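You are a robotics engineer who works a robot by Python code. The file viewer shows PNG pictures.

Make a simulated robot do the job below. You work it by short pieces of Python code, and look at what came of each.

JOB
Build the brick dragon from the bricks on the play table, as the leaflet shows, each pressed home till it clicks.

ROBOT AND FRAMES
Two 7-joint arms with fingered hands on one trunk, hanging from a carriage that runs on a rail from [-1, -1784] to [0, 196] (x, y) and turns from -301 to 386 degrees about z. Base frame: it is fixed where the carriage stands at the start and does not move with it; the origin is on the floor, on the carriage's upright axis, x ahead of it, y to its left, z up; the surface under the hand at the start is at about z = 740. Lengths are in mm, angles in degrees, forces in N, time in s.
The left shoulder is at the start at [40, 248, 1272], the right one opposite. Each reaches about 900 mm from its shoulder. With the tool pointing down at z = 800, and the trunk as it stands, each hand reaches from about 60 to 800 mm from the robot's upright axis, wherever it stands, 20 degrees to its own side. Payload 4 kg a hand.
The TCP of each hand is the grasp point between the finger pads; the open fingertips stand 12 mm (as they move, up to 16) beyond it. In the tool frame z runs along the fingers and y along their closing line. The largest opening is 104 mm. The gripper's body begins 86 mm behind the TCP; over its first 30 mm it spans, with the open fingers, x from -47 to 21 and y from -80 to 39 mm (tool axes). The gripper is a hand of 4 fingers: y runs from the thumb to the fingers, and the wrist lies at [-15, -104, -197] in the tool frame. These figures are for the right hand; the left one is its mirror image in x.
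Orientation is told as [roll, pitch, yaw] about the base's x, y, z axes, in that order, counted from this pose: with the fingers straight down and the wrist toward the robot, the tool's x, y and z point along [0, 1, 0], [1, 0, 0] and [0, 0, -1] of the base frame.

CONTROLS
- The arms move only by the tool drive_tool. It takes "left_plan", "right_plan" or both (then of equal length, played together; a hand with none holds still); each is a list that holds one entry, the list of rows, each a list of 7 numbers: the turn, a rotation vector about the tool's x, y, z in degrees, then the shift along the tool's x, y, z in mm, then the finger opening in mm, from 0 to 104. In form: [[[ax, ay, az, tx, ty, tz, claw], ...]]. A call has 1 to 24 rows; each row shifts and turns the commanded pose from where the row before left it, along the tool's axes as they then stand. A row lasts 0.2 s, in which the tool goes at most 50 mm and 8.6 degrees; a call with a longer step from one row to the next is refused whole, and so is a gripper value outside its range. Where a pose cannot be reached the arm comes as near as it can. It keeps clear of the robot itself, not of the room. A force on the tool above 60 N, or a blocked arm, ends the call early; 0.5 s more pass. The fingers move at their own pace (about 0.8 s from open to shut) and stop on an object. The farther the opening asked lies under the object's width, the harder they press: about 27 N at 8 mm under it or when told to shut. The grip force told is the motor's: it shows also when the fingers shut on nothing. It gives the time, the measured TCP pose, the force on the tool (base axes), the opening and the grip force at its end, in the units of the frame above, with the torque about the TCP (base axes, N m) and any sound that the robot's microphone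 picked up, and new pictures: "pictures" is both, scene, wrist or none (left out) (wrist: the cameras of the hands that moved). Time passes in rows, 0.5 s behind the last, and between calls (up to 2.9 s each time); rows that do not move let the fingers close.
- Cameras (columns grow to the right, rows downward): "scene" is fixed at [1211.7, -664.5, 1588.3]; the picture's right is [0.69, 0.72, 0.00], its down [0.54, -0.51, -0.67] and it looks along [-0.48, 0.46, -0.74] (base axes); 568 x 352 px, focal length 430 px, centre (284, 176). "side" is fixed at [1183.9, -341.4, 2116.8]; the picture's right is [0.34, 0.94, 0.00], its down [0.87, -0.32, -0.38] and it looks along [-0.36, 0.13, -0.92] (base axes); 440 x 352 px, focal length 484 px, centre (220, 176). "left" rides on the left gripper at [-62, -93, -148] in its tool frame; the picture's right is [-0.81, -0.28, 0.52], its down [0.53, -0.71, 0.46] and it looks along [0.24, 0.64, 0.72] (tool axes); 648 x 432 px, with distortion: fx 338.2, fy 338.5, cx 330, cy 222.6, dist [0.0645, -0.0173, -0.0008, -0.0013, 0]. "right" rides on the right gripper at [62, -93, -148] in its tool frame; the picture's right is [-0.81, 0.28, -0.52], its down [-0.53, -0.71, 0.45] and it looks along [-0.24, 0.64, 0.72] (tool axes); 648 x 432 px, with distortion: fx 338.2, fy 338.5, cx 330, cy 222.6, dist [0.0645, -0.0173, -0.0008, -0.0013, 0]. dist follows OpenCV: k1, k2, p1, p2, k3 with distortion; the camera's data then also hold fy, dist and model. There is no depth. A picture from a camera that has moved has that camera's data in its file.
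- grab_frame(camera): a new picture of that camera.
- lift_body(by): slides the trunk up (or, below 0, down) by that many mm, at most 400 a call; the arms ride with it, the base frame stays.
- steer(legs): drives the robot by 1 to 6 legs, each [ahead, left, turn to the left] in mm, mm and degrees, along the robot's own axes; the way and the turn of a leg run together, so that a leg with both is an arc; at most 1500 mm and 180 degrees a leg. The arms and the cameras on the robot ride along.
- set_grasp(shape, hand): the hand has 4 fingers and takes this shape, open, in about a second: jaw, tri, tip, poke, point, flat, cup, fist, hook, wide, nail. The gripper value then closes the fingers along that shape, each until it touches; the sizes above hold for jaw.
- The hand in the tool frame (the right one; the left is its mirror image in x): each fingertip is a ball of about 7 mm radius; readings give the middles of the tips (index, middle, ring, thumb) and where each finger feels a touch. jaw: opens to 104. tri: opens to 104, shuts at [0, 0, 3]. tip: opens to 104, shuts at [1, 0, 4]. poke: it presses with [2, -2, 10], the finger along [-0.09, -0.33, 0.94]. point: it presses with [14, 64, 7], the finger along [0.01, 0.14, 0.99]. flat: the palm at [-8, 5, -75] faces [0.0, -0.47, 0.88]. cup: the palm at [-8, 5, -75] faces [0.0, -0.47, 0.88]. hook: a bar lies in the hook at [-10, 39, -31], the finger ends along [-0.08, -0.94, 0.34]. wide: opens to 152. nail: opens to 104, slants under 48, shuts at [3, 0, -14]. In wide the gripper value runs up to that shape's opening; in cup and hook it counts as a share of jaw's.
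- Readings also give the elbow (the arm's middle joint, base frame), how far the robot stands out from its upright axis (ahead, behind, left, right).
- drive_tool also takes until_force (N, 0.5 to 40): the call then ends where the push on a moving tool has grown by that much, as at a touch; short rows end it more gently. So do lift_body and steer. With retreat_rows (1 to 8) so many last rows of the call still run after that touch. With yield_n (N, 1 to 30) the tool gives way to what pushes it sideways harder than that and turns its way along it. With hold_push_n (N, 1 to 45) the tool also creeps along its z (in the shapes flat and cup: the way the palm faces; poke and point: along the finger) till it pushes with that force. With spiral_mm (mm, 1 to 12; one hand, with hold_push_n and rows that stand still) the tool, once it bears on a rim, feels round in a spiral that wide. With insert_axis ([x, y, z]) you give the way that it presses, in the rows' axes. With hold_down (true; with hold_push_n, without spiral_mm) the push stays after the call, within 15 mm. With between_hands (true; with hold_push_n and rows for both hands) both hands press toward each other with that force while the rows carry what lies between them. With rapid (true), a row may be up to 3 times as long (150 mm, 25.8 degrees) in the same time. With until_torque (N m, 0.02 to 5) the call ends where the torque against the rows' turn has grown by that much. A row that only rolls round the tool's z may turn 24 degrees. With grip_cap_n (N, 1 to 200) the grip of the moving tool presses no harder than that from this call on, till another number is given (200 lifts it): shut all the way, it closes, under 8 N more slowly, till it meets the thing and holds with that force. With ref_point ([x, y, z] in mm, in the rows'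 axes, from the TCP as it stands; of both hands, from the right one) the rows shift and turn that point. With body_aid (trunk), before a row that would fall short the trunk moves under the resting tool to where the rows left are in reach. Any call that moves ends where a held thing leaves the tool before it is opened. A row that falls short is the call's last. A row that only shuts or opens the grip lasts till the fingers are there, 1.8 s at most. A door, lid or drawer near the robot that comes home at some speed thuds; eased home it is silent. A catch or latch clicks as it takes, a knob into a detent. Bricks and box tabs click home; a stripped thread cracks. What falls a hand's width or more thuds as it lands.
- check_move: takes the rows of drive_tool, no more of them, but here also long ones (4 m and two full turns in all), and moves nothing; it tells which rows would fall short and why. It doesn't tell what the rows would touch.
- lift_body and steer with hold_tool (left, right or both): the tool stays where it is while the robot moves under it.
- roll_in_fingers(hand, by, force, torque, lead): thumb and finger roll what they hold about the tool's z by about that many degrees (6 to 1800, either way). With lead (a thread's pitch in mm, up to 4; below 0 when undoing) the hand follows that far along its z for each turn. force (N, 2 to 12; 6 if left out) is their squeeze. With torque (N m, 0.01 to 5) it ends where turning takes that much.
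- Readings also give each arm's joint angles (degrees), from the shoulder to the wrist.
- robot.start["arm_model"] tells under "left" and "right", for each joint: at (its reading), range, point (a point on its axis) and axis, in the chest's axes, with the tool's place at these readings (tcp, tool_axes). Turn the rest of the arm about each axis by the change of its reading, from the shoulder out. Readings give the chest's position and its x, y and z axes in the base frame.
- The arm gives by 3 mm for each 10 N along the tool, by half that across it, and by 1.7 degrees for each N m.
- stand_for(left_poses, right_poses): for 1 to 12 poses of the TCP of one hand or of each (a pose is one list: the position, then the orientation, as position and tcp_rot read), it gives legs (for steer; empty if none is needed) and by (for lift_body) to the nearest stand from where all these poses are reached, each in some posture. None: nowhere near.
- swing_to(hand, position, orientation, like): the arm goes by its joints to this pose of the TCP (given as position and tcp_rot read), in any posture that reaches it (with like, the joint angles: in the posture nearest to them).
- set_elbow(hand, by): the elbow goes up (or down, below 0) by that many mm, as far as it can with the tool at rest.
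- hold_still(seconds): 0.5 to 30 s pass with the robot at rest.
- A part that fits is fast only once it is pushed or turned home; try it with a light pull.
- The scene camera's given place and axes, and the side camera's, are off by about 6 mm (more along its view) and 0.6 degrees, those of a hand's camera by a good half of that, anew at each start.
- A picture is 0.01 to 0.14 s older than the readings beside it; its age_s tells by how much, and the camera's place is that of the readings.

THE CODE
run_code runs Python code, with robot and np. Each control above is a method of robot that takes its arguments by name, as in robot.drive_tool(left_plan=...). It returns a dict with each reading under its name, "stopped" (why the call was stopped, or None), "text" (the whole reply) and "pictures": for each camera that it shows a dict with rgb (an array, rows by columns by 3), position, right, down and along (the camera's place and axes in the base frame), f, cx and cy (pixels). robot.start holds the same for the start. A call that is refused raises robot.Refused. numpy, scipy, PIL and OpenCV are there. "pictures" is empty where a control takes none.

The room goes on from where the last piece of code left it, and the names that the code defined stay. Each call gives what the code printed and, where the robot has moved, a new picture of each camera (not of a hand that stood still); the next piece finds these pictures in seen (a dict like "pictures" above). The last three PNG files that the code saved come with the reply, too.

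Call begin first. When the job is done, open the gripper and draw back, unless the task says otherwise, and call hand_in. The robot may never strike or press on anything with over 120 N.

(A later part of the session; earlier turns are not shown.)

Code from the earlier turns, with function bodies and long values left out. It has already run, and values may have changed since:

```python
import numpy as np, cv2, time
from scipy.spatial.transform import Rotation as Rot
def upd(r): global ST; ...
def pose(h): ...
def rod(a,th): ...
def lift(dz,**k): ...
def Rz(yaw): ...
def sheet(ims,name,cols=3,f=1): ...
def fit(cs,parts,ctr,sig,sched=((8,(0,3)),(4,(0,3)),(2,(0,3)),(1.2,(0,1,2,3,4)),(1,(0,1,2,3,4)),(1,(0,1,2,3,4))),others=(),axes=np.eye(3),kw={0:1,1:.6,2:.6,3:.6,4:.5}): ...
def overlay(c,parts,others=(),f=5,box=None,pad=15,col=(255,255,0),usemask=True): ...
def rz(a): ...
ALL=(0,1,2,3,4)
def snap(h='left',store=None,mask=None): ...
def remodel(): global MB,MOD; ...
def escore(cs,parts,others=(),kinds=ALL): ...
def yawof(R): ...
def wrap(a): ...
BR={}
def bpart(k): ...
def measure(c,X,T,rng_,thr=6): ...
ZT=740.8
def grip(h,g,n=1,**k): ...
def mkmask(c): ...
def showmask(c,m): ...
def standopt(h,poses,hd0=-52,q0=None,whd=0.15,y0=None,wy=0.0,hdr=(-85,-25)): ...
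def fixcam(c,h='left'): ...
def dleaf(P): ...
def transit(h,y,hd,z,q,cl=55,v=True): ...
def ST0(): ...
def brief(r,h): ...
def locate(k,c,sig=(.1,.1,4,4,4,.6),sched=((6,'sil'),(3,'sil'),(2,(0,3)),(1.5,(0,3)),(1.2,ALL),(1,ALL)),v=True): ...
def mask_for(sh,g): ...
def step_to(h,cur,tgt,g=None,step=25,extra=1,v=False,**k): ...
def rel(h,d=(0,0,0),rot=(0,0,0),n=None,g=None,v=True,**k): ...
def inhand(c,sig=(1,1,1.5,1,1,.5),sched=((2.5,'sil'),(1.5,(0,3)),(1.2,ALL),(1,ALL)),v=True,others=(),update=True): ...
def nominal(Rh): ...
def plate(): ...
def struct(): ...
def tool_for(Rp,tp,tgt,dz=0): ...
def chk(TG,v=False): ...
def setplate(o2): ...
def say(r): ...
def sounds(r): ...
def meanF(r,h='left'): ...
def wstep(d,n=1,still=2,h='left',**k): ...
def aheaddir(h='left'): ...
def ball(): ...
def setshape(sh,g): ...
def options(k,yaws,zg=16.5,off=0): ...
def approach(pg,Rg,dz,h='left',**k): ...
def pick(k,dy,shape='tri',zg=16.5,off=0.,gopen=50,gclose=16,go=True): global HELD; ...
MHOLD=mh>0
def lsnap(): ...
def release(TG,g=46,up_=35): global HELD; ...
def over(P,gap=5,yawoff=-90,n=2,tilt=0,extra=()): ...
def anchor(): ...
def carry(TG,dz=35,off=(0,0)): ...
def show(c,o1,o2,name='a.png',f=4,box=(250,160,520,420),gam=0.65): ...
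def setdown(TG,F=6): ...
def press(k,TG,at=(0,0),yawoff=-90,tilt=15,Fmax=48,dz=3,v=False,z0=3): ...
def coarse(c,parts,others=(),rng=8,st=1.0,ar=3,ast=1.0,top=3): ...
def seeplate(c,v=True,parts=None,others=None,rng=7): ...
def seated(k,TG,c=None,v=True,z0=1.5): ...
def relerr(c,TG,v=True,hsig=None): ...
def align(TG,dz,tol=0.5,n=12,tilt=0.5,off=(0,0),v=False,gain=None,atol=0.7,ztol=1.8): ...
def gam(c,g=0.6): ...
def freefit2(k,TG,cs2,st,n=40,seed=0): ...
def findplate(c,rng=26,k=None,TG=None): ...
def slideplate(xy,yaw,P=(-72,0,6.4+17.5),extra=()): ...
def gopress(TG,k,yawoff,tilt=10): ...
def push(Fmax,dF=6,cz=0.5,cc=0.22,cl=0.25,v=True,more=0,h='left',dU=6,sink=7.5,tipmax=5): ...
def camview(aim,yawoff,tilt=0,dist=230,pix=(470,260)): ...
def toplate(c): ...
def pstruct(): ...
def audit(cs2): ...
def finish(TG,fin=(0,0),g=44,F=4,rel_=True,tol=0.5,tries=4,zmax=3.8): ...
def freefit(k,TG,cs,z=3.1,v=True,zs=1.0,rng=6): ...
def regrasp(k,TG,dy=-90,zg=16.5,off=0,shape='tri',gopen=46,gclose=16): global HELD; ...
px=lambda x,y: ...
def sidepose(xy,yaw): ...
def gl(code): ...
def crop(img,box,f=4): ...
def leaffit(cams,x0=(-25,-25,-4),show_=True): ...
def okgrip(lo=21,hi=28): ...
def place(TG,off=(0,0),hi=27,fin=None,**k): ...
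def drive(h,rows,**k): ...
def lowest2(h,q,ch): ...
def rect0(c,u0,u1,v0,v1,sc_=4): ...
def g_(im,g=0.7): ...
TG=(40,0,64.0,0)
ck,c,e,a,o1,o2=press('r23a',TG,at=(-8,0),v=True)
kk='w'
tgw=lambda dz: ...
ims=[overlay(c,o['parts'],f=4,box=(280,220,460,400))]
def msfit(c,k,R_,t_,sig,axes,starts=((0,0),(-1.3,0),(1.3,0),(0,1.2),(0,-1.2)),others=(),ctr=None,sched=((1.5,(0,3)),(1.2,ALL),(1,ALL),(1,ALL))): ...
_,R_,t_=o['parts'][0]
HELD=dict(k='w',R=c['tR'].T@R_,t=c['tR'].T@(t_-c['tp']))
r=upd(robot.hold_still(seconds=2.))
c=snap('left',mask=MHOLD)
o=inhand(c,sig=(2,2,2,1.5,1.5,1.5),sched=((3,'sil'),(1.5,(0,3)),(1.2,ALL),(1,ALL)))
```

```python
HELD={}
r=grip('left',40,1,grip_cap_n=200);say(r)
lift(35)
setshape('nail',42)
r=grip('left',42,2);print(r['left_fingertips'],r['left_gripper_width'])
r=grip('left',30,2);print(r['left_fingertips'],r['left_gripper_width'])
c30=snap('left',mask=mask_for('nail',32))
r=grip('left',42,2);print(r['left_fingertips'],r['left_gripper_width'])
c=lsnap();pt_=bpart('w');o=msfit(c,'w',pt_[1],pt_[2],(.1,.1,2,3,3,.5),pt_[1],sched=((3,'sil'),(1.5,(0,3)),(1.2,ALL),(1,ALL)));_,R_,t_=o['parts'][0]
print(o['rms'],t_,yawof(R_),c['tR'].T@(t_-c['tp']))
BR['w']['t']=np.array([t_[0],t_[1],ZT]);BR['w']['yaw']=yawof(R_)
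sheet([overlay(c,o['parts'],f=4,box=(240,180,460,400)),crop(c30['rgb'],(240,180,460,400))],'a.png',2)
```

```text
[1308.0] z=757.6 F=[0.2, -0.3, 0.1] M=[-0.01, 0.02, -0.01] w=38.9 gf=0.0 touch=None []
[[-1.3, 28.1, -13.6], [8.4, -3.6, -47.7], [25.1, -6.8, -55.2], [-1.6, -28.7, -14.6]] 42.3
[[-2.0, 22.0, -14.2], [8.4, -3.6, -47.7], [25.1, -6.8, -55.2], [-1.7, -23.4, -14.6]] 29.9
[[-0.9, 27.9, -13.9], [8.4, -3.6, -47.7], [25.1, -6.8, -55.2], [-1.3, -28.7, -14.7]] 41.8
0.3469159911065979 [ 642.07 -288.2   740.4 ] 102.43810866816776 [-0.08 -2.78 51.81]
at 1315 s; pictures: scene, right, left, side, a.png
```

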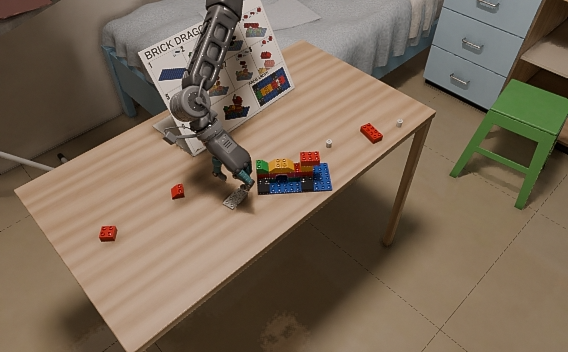

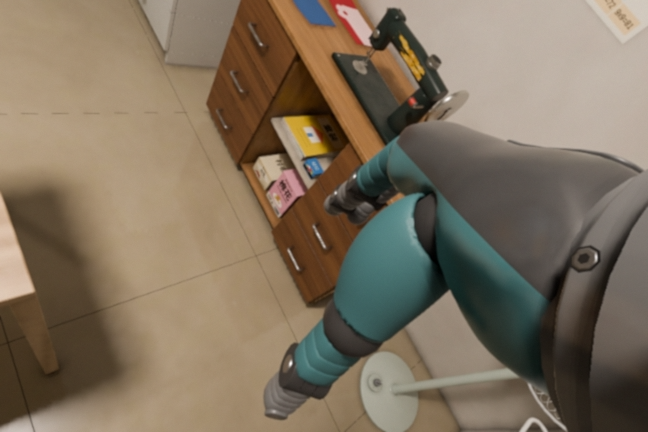

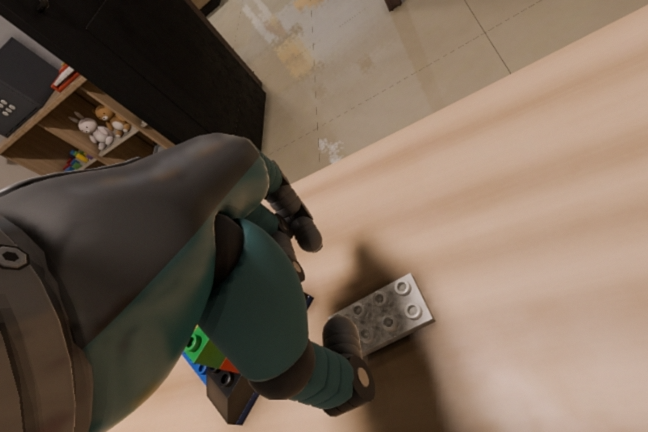

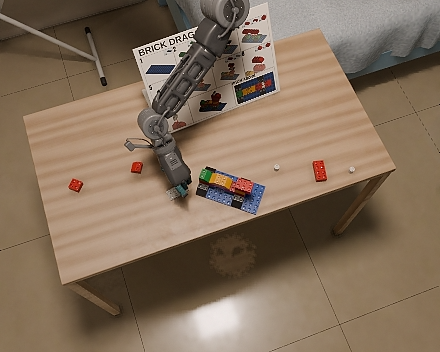

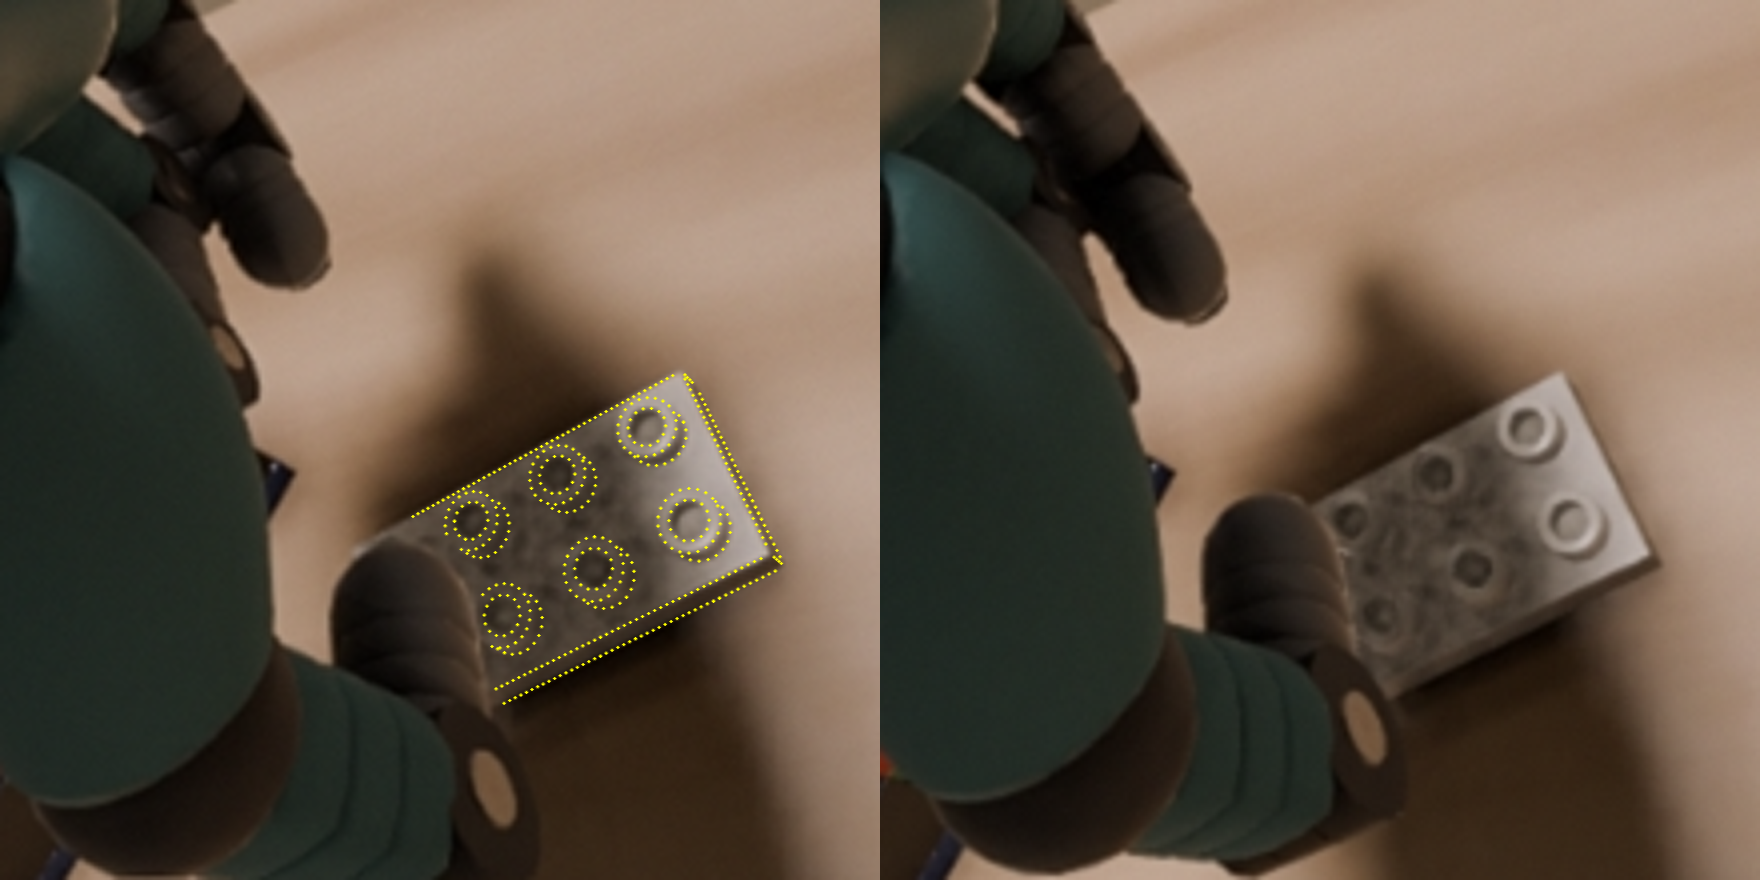

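```python
NO=np.array([-1.4,-0.3,0])
def wloc(sig=(.1,.1,1.5,2,2,.4),sched=((2,'sil'),(1.5,(0,3)),(1.2,ALL),(1,ALL))):
    c=lsnap();pt_=bpart('w');o=msfit(c,'w',pt_[1],pt_[2],sig,pt_[1],sched=sched);_,R_,t_=o['parts'][0]
    BR['w']['t']=np.array([t_[0],t_[1],ZT]);BR['w']['yaw']=yawof(R_)
    print('  w',t_,round(yawof(R_),1),'rms',round(o['rms'],2),'in tool',c['tR'].T@(t_-c['tp']));return c,o,R_,t_
Rt=Rz(BR['w']['yaw']-90)@rod([1,0,0],np.radians(-0.8))
r=step_to('left',(c['tp'],c['tR']),(BR['w']['t']+[0,0,6]-Rt@NO,Rt),until_force=3);assert not r['stopped']
for i in range(3):
    c,o,R_,t_=wloc();e2=R_.T@(t_-c['tp']-c['tR']@(NO+[0,0,-14]));print('   to go',e2)
    if np.abs(e2[:2]).max()<0.7 or i==2:break
    rel('left',(e2[0]*.8,-e2[1]*.8,0),v=False)
r=lift(-18,until_force=2.5);say(r);print(r['left_fingertips'],r.get('left_touch'))
c,o,R_,t_=wloc()
sheet([overlay(c,o['parts'],f=5,box=(240,180,440,400))],'a.png',1)
```

```text
w [ 642.8  -288.85  740.46] 102.4 rms 0.35 in tool [-1.04  0.35  6.08]
   to go [  0.3   -1.03 -20.06]
  w [ 642.63 -289.81  740.7 ] 102.3 rms 0.35 in tool [0.17 0.09 6.57]
   to go [  1.51  -0.77 -20.56]
  w [ 642.92 -287.91  740.7 ] 102.3 rms 0.35 in tool [-1.99 -1.05  6.48]
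   to go [ -0.65   0.34 -20.49]
LIFT STOP the force on the tool changed by as much as was asked; the commanded pose is now the measured one
  [1319.8] z=733.6 F=[-0.4, -0.1, 0.0] M=[-0.02, 0.02, -0.02] w=41.8 gf=0.1 touch=None ['stopped: the force on the tool changed by as much as was asked; the commanded pose is now the measured one']
[[-0.9, 27.9, -13.9], [8.4, -3.6, -47.7], [25.1, -6.8, -55.2], [-1.3, -28.7, -14.7]] None
  w [ 642.3  -288.8   740.45] 102.4 rms 0.53 in tool [-0.26 -1.31 -7.5 ]
at 1320 s; pictures: scene, right, left, side, a.png
```

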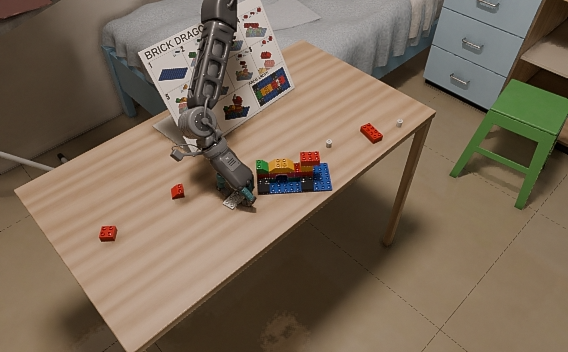

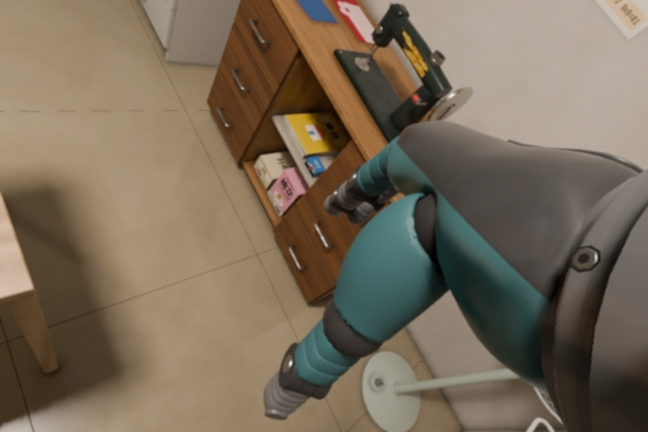

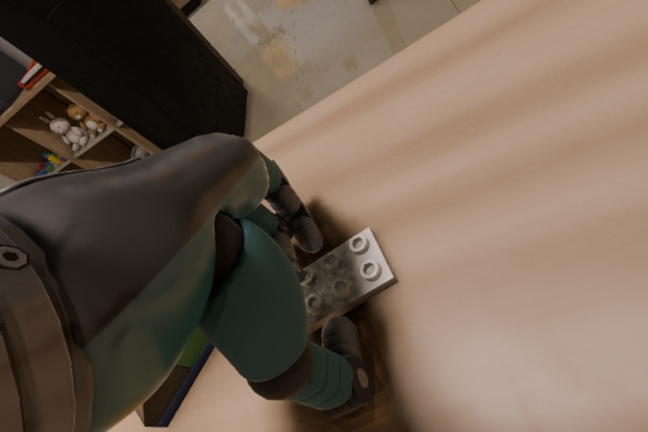

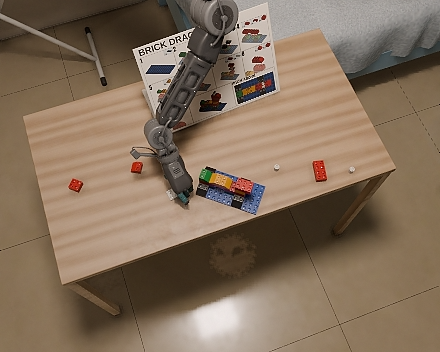

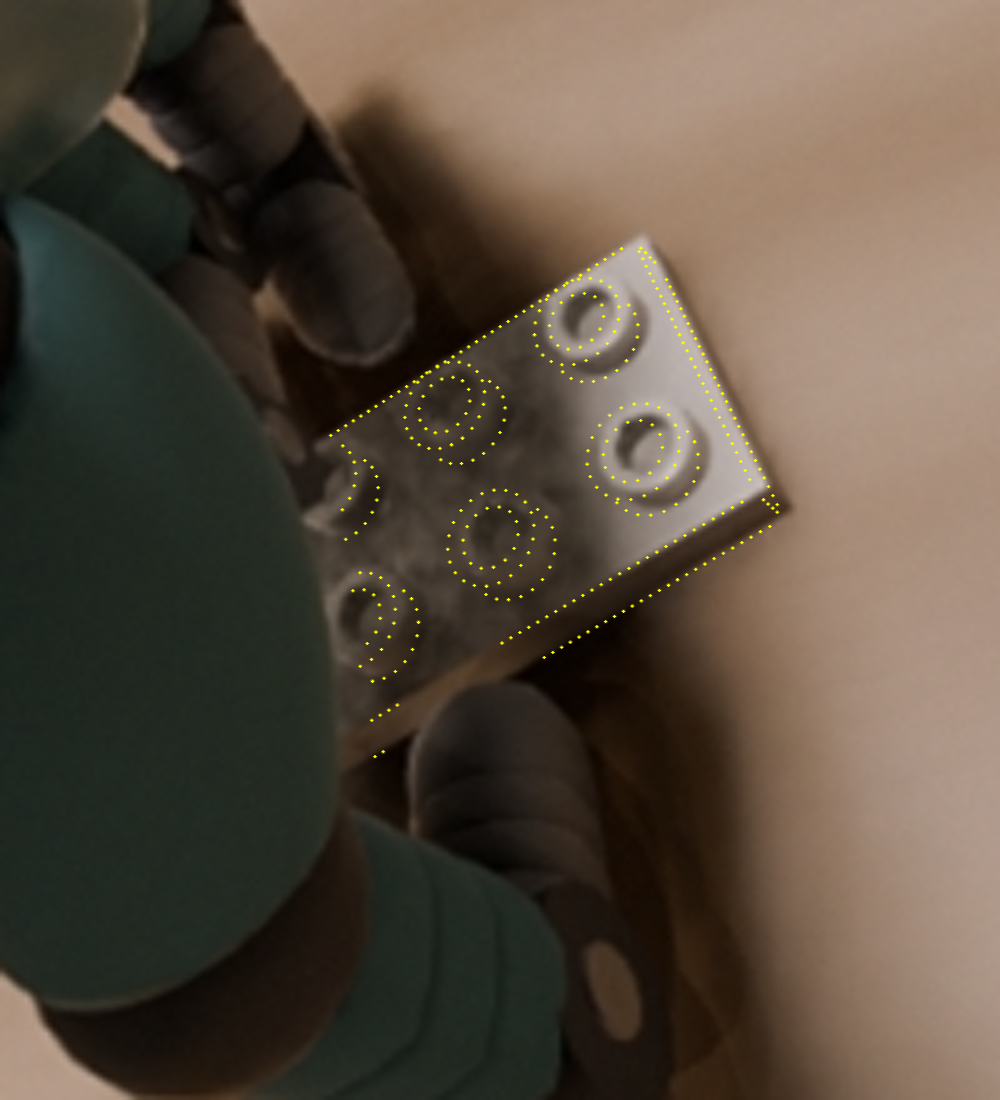

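```python
def msfit(c,k,R_,t_,sig,axes,starts=[(sx,sy) for sx in(0,-.8,.8,-1.6,1.6) for sy in(0,-1,1)],others=(),ctr=None,sched=((1.5,(0,3)),(1.2,ALL),(1,ALL),(1,ALL)),good=0.37):
    best=None
    for sx,sy in starts:
        d_=axes@[sx,sy,0]
        o=fit([c],[(MOD[k],R_,t_+d_)],(t_ if ctr is None else ctr)+d_,sig,sched=sched,axes=axes,others=others)
        if best is None or o['rms']<best['rms']:best=o
        if best['rms']<good:break
    return best
c,o,R_,t_=wloc(sched=((1.2,ALL),(1,ALL),(1,ALL)))
HELD=dict(k='w',R=c['tR'].T@R_,t=c['tR'].T@(t_-c['tp']));HELD['Rn']=nominal(HELD['R'])
r=grip('left',42,3,hold_push_n=3);say(r);print(r['left_fingertips'])
r=grip('left',0,1,grip_cap_n=5,hold_push_n=3);say(r);print(r['left_fingertips'])
r=rel('left',(0,0,-6),n=1,g=0);say(r);print(r['left_fingertips'])
r=upd(robot.hold_still(seconds=1.5));say(r)
c=lsnap();o=msfit(c,'w',c['tR']@HELD['R'],c['tp']+c['tR']@HELD['t'],(3,4,3,1.5,1.5,2),c['tR'],sched=((3,'sil'),(1.5,(0,3)),(1.2,ALL),(1,ALL)));_,R_,t_=o['parts'][0]
print(o['rms'],t_,c['tR'].T@(t_-c['tp']),R_[:,2])
sheet([overlay(c,o['parts'],f=5,box=(240,180,440,400))],'a.png',1)
```

```text
w [ 642.56 -290.09  740.54] 102.3 rms 0.32 in tool [-1.57 -1.33 -7.58]
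  [1320.8] z=733.5 F=[0.6, 0.2, 2.4] M=[-0.01, 0.05, -0.01] w=42.3 gf=0.1 touch=[[-5.3, 24.9, -6.2], None, None, [1.3, -25.2, -7.4]] []
[[-0.9, 27.9, -13.9], [8.4, -3.6, -47.7], [25.1, -6.8, -55.2], [-1.3, -28.7, -14.7]]
  [1321.5] z=733.1 F=[0.7, -0.5, 2.2] M=[0.01, 0.01, 0.03] w=30.8 gf=0.7 touch=[[-4.8, 15.4, -9.0], None, None, [0.3, -23.0, -9.1]] []
[[-1.6, 19.8, -14.5], [8.4, -3.6, -47.7], [25.1, -6.8, -55.2], [-2.1, -24.5, -15.5]]
[1322.2] left p=[643.3, -286.5, 739.1] rot=[-0.1, -1.0, 12.2] F=[0.3, -0.2, 0.8] M=[0.0, 0.0, -0.01] w=26.3 gf=4.9 stop=None left_touch=[[0.6, 14.9, -7.5], None, None, [0.5, -16.9, -8.3]]
  [1322.2] z=739.1 F=[0.3, -0.2, 0.8] M=[0.0, 0.0, -0.01] w=26.3 gf=4.9 touch=[[0.6, 14.9, -7.5], None, None, [0.5, -16.9, -8.3]] []
[[-1.6, 19.8, -14.5], [9.0, -4.2, -50.8], [24.5, -7.0, -59.7], [-2.4, -23.3, -14.6]]
  [1323.7] z=739.3 F=[0.2, -0.2, -0.5] M=[-0.03, -0.01, 0.0] w=26.0 gf=5.1 touch=[[1.2, 15.3, -7.6], None, None, [-0.8, -16.4, -7.5]] []
0.411474293712747 [ 642.64 -288.12  743.79] [-1.65 -1.07 -5.34] [ 0.05 -0.06  1.  ]
at 1324 s; pictures: scene, left, side, a.png
```

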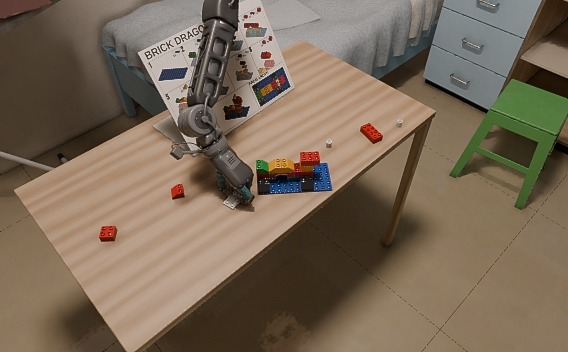

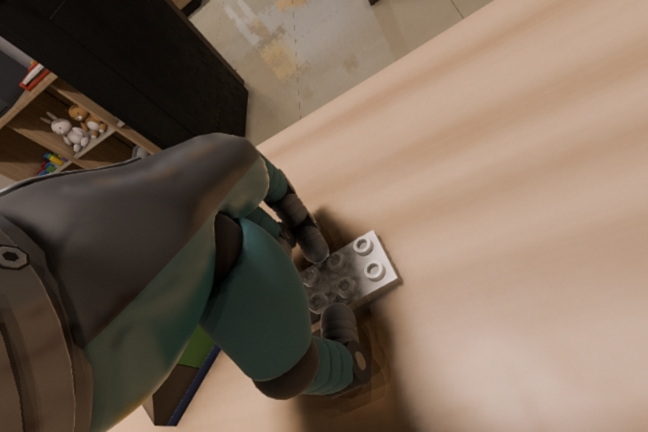

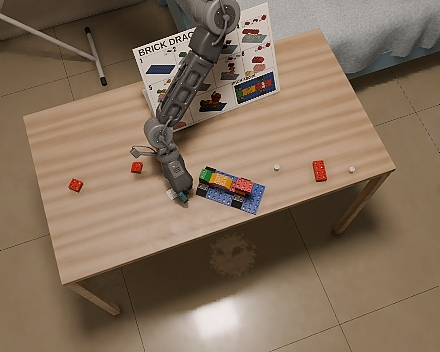

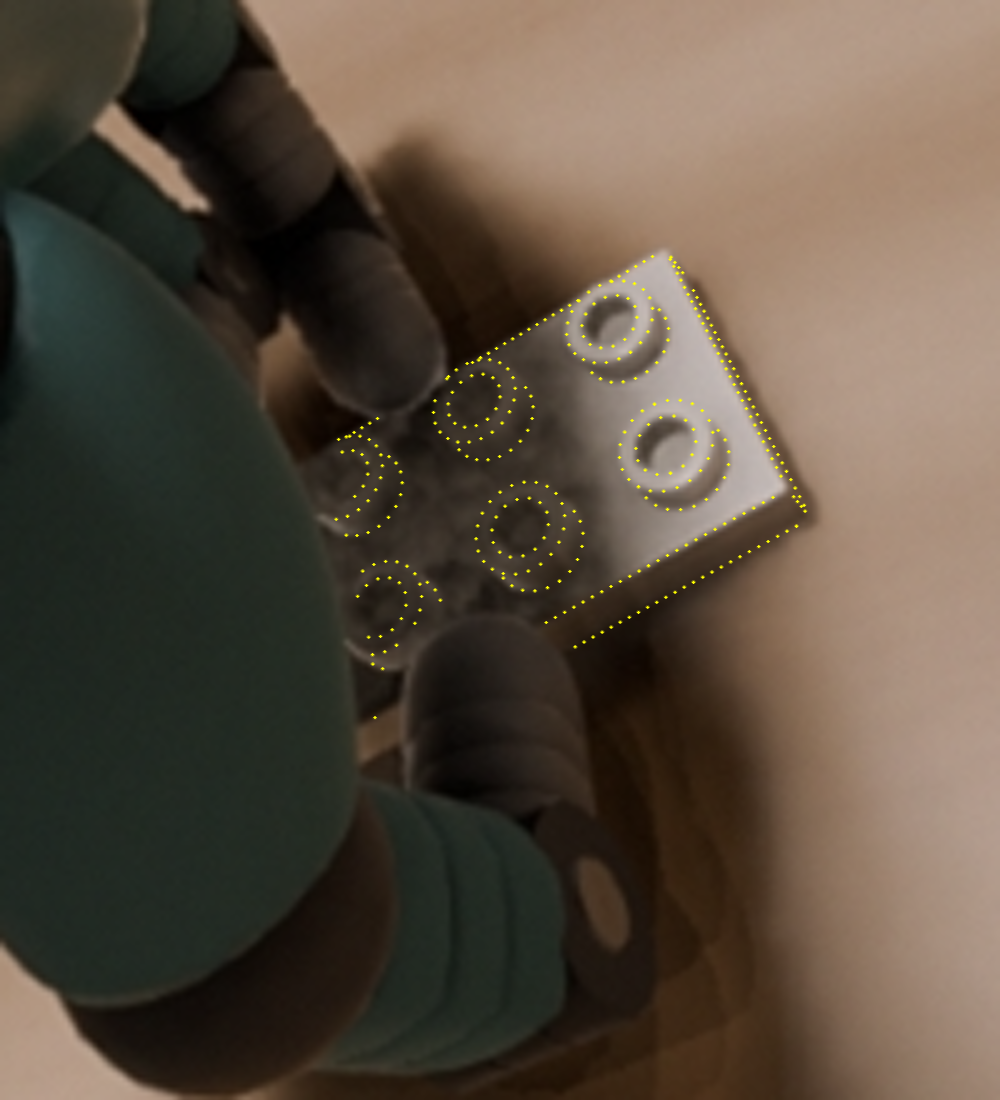

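```python
HELD['R'],HELD['t']=c['tR'].T@R_,c['tR'].T@(t_-c['tp'])
def wh(sig=(2,3,2,1,1,1),v=True,c=None,others=()):
    c=c or lsnap();o=msfit(c,HELD['k'],c['tR']@HELD['R'],c['tp']+c['tR']@HELD['t'],sig,c['tR'],others=others,ctr=c['tp']+c['tR']@[-1,0,-8],good=0.33);_,R_,t_=o['parts'][0]
    HELD['R'],HELD['t']=c['tR'].T@R_,c['tR'].T@(t_-c['tp'])
    if v:print(' inhand',HELD['t'],'dev',Rot.from_matrix(HELD['R']@HELD['Rn'].T).as_rotvec(degrees=True),'rms',round(o['rms'],2),'n',o['n'],'z',round(t_[2],1))
    return c,o
c,o=wh(c=c)
r=lift(10);say(r);c,o=wh()
r=upd(robot.hold_still(seconds=3.));say(r);c,o=wh()
sheet([overlay(c,o['parts'],f=5,box=(240,180,440,400))],'a.png',1)
```

```text
inhand [-1.66 -0.78 -4.91] dev [ 3.13  3.8  -0.63] rms 0.33 n 327 z 743.4
  [1324.5] z=748.1 F=[-0.4, -0.3, 0.1] M=[0.04, 0.0, 0.0] w=26.0 gf=4.8 touch=[[1.3, 15.5, -7.8], None, None, [0.4, -16.6, -8.2]] []
 inhand [-1.54 -0.82 -5.05] dev [ 3.08  5.22 -1.11] rms 0.41 n 359 z 753.2
  [1327.5] z=748.0 F=[-0.2, -0.3, -0.1] M=[0.0, -0.03, -0.02] w=26.0 gf=5.6 touch=[[2.3, 15.2, -7.9], None, None, [1.0, -16.7, -8.1]] []
 inhand [-1.04 -0.63 -4.86] dev [ 2.79  6.21 -1.68] rms 0.4 n 303 z 752.9
at 1328 s; pictures: scene, right, left, side, a.png
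```

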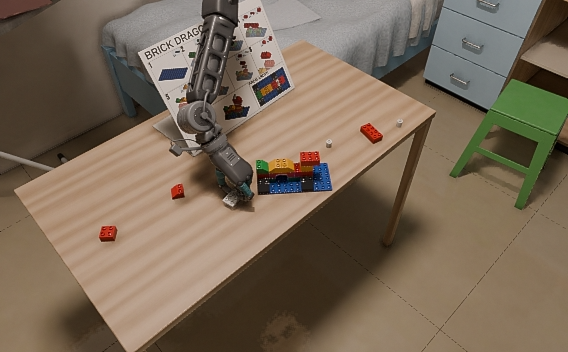

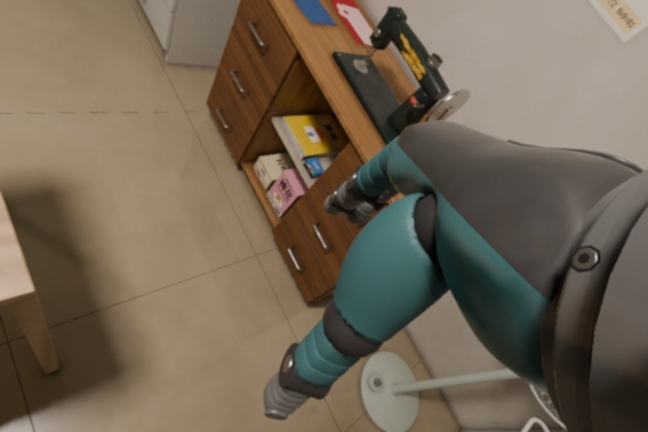

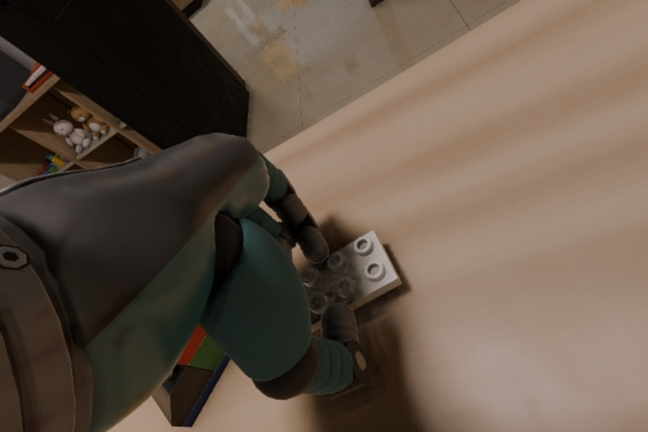

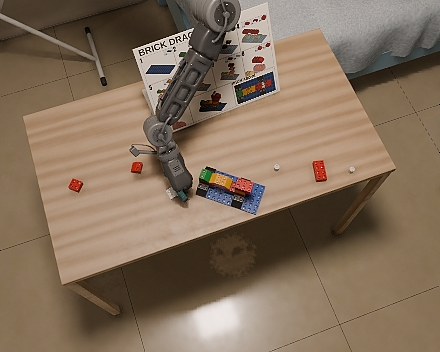

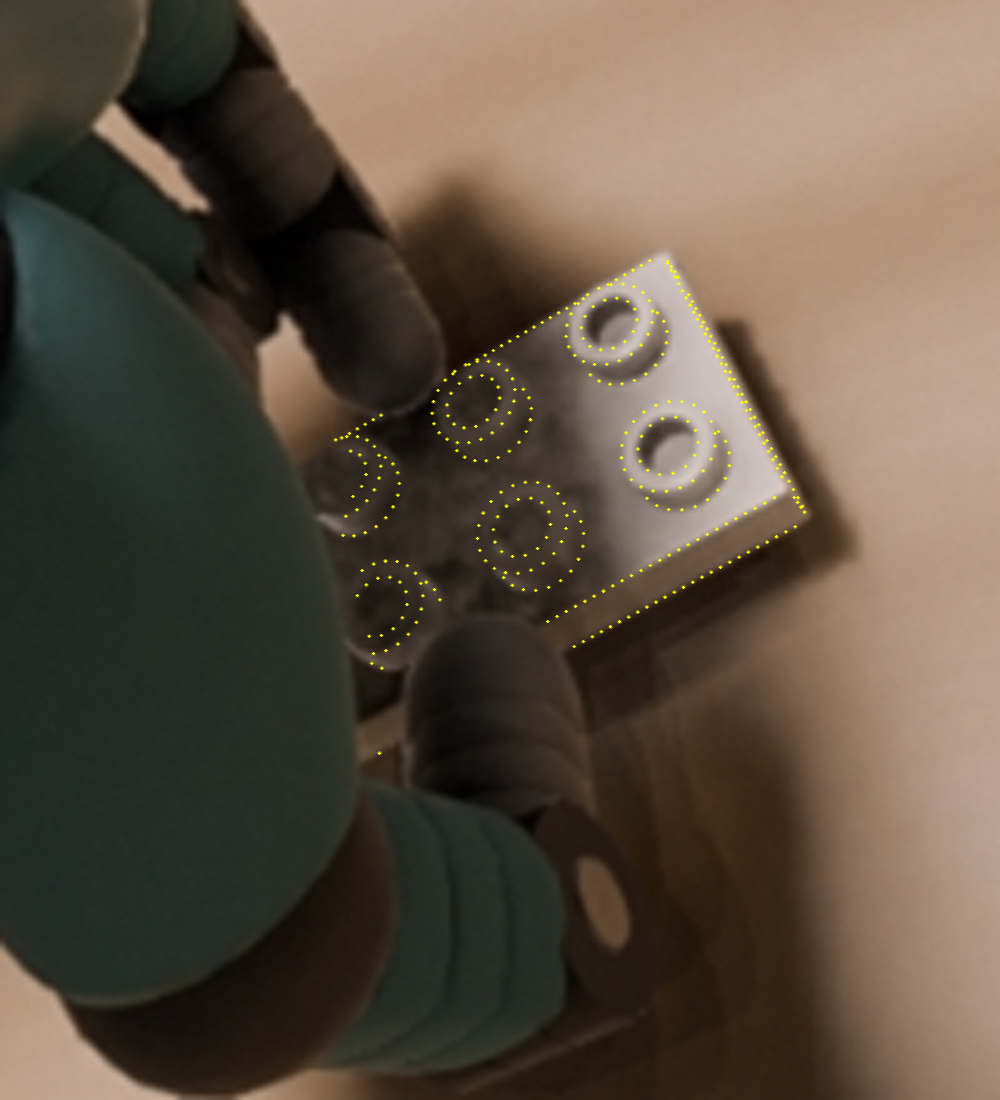

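```python
r=lift(-16,until_force=1.5);say(r)
r=grip('left',40,1);say(r);HELD={}
r=lift(-8,until_force=2.5);say(r);zt_=pose('left')[0][2]
r=lift(2.0);say(r)
BR['w']['t']=np.array([642.6,-288.5,ZT])
c,o,R_,t_=wloc(sig=(.1,.1,2.5,2,2,.4))
e2=R_.T@(t_-c['tp']-c['tR']@(NO+[0,0,-14]));print('   to go',e2)
sheet([overlay(c,o['parts'],f=5,box=(240,180,440,400))],'a.png',1)
```

```text
LIFT STOP the force on the tool changed by as much as was asked; the commanded pose is now the measured one
  [1329.2] z=736.9 F=[0.6, -0.4, 1.6] M=[0.0, -0.06, -0.01] w=25.2 gf=4.7 touch=[[0.1, 16.5, -8.2], None, None, [1.4, -16.6, -8.0]] ['stopped: the force on the tool changed by as much as was asked; the commanded pose is now the measured one']
  [1330.5] z=736.9 F=[0.1, 0.6, 0.3] M=[0.01, -0.01, -0.02] w=40.9 gf=0.1 touch=None []
LIFT STOP the force on the tool changed by as much as was asked; the commanded pose is now the measured one
  [1331.5] z=732.8 F=[0.3, -0.6, -0.3] M=[0.03, 0.04, -0.02] w=40.8 gf=0.0 touch=None ['stopped: the force on the tool changed by as much as was asked; the commanded pose is now the measured one']
  [1332.2] z=735.3 F=[-0.3, -0.2, -0.2] M=[0.0, 0.0, 0.03] w=40.8 gf=0.0 touch=None []
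  w [ 642.64 -289.42  740.52] 102.1 rms 0.31 in tool [-2.07 -0.66 -5.85]
   to go [-0.68  0.21 -8.15]
at 1332 s; pictures: scene, right, left, side, a.png
```

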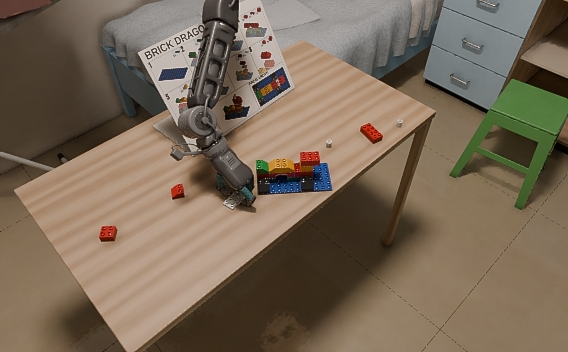

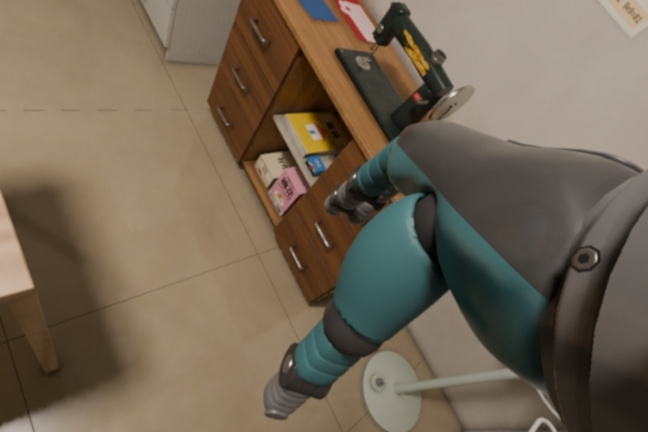

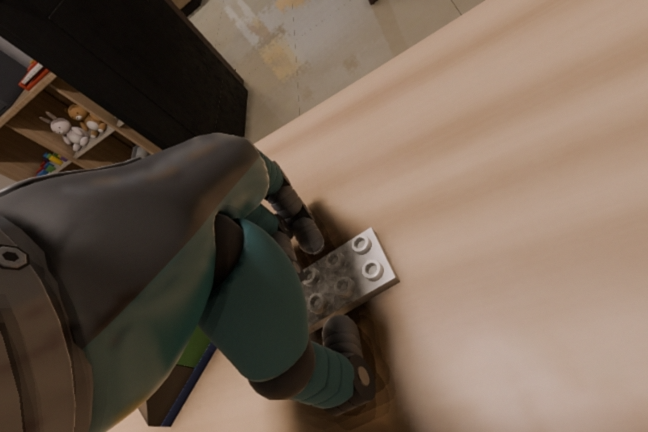

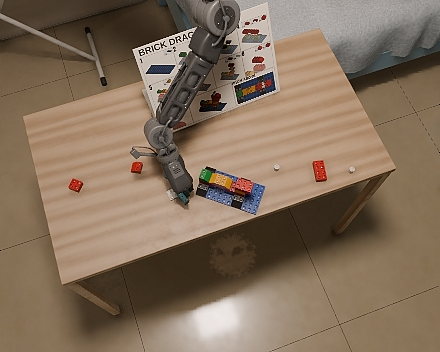

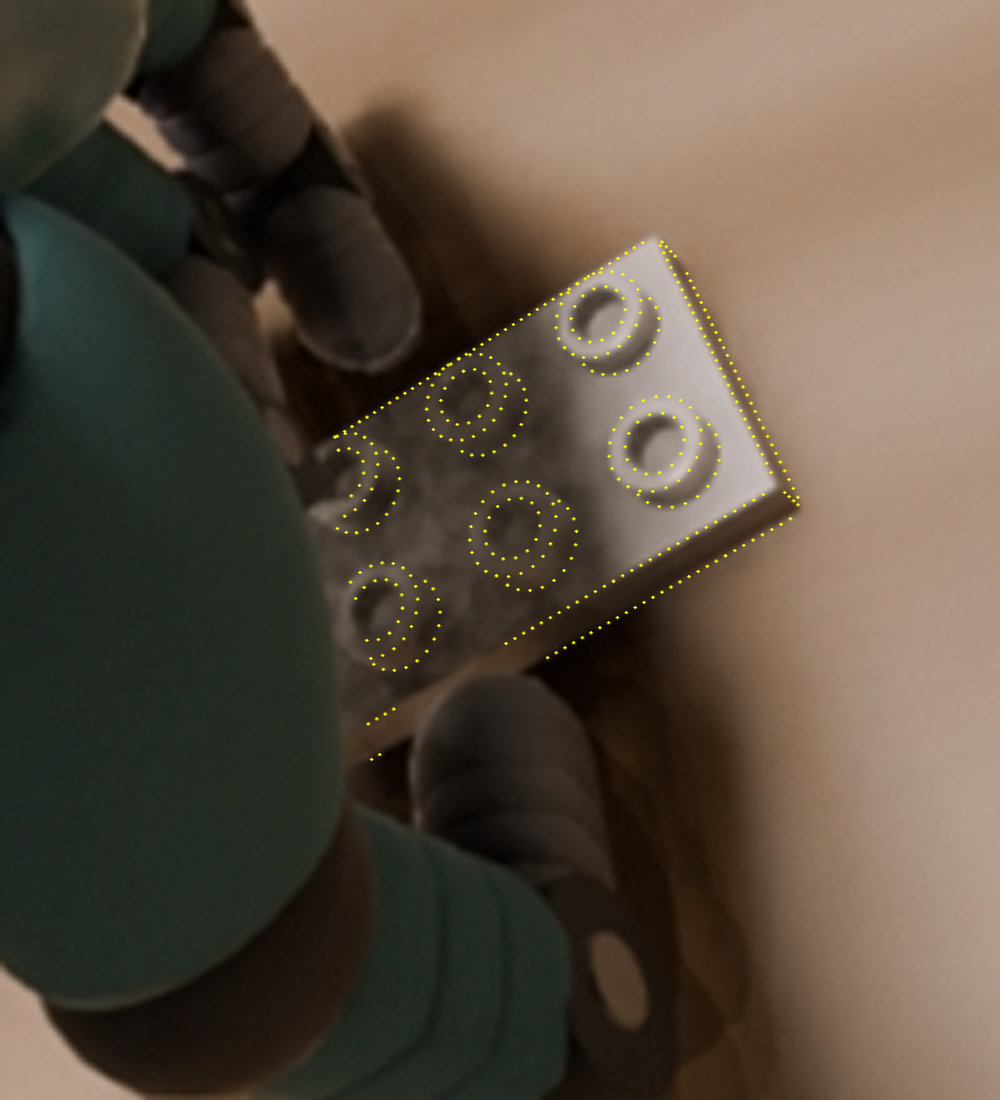

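```python
HELD=dict(k='w',R=c['tR'].T@R_,t=c['tR'].T@(t_-c['tp']));HELD['Rn']=nominal(HELD['R'])
r=grip('left',0,5,grip_cap_n=7);say(r)
r=upd(robot.hold_still(seconds=1.));say(r)
c1,o=wh(sig=(.5,.5,3,1.5,1.5,.4))
r=lift(14);say(r)
r=upd(robot.hold_still(seconds=1.5));say(r)
c,o=wh(sig=(1.5,2,2,1,1,.5))
sheet([crop(c1['rgb'],(260,200,420,370),5),overlay(c,o['parts'],f=5,box=(260,200,420,370))],'a.png',2)
```

```text
[1334.4] z=736.0 F=[-1.1, -0.8, 2.4] M=[-0.02, -0.01, 0.01] w=25.5 gf=6.6 touch=[[0.6, 14.4, -8.1], None, None, [0.8, -16.8, -7.8]] []
  [1335.4] z=736.0 F=[-0.4, -0.4, 2.9] M=[-0.01, -0.02, -0.02] w=25.5 gf=6.7 touch=[[1.3, 14.1, -7.8], None, None, [1.1, -16.4, -7.5]] []
 inhand [-2.16 -1.48 -5.44] dev [ 1.44  0.12 -0.07] rms 0.35 n 369 z 741.4
  [1336.3] z=748.9 F=[-1.3, -0.2, 0.6] M=[0.0, -0.01, 0.01] w=25.2 gf=7.0 touch=[[2.4, 15.0, -8.6], None, None, [1.9, -16.4, -7.8]] []
  [1337.8] z=749.0 F=[-0.4, 0.1, -0.1] M=[0.0, -0.01, 0.0] w=25.2 gf=7.0 touch=[[2.5, 15.4, -8.7], None, None, [0.5, -17.7, -7.0]] []
 inhand [-1.64 -1.88 -4.8 ] dev [ 1.8   8.59 -0.99] rms 0.42 n 355 z 754.0
at 1338 s; pictures: scene, right, left, side, a.png
```

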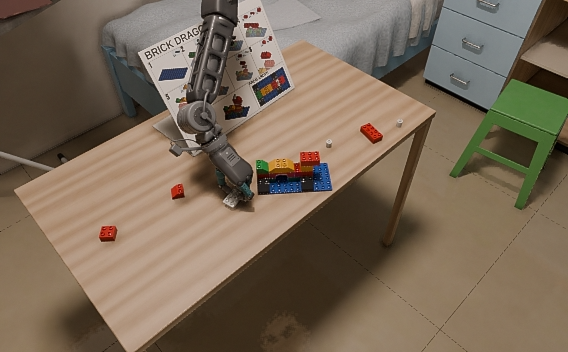

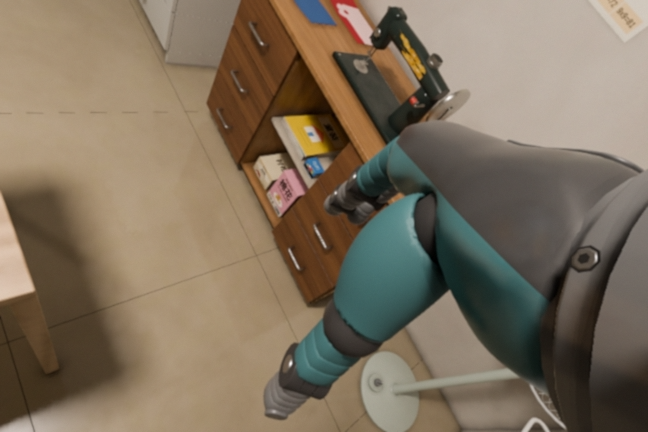

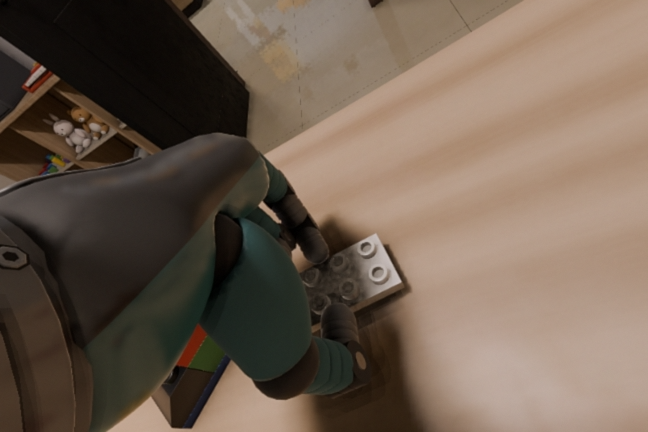

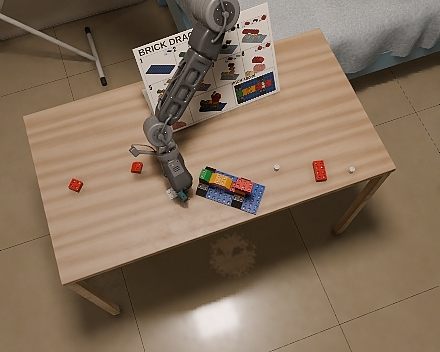

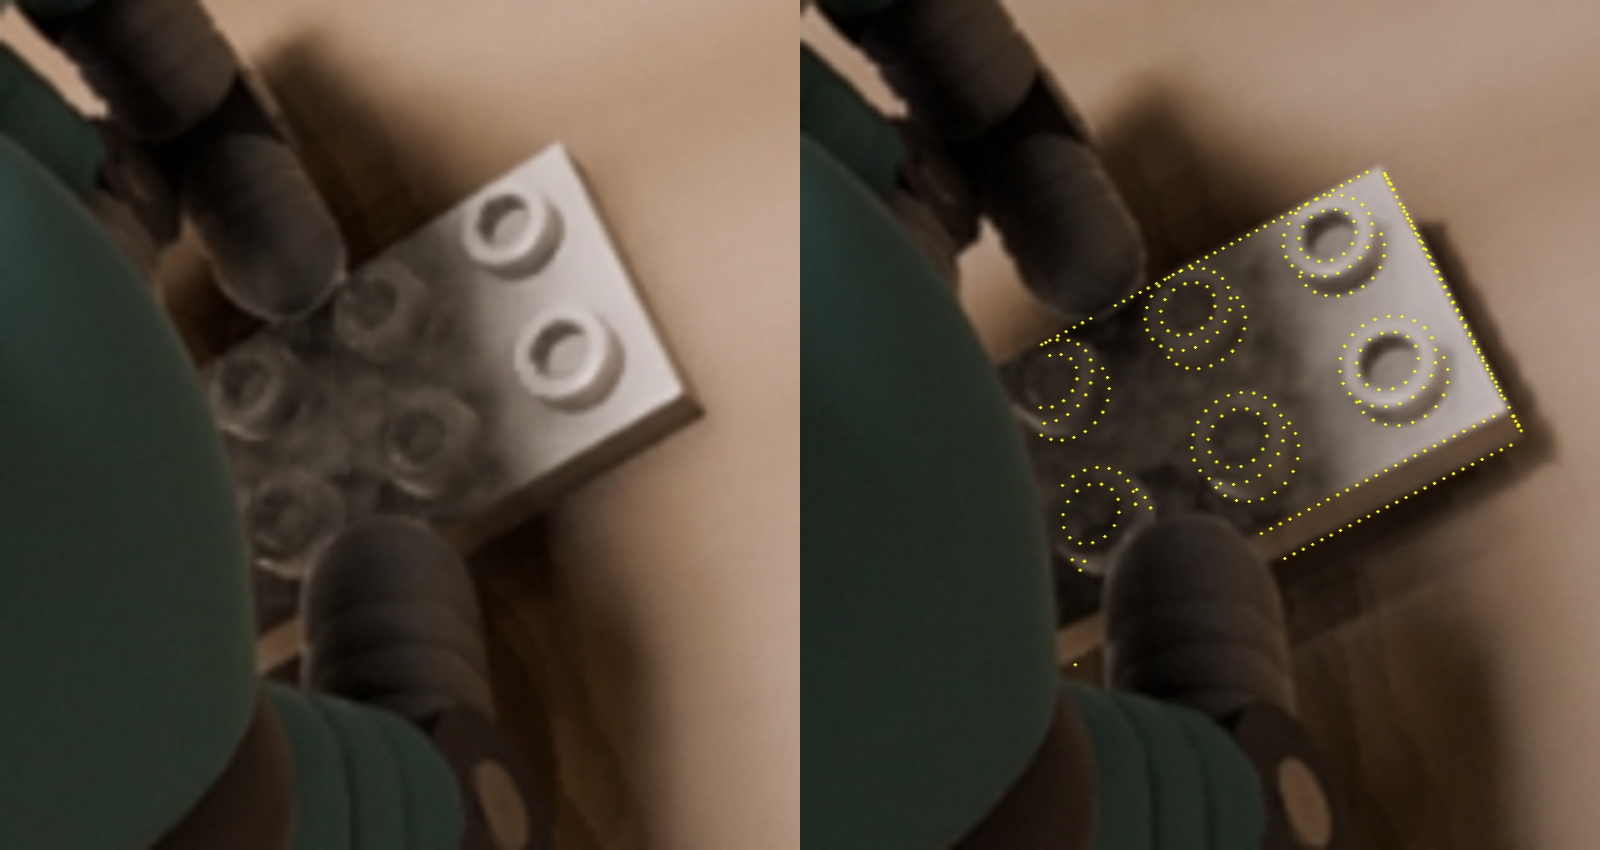

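```python
r=lift(30);c,o=wh(sig=(1,1,1,.7,.7,.4))
ZFREE=890
HELD['sig']=(.7,1.2,1.5,.8,.8,.3)
TG=(48,0,83.2,0)
c,o1,o2=carry(TG,35)
say(ST0());c,o=wh(c=c,sig=(1,1.5,1.5,.8,.8,.4))
show(c,o,o2,'b.png',box=(240,150,510,410))
```

```text
inhand [-0.62 -1.62 -4.47] dev [ 0.96 10.77  1.34] rms 0.32 n 382 z 783.4
rail [1.1, 151.5, -52.8] None
[1349.9] left p=[726.3, -98.8, 856.7] rot=[-10.8, -0.8, -38.1] F=[1.2, -0.4, 0.6] M=[-0.02, 0.01, 0.0] w=23.9 gf=7.2 stop=None
  q [ 23.9  33.9 -12.   72.3  35.4 -53.6  17.8] want [ 24.  34. -12.  72.  35. -53.  18.] chest [0.4, 158.0, 1292.8] -52.6 [148. 130.]
 plate [ 694.51 -136.19  740.09] 50.47 n 3522 rms 0.45
 inhand [-1.41 -1.89 -3.99] dev [ 2.04 14.91  1.48] chg [ 1.04  4.16  0.07 -0.22 -0.42  0.45] n 292 rms 0.36
  [1349.9] z=856.7 F=[1.2, -0.4, 0.6] M=[-0.02, 0.01, 0.0] w=23.9 gf=7.2 touch=None []
 inhand [-1.23 -1.56 -3.59] dev [ 2.12 15.98  1.2 ] rms 0.27 n 294 z 860.3
at 1350 s; pictures: scene, right, left, side, b.png
```

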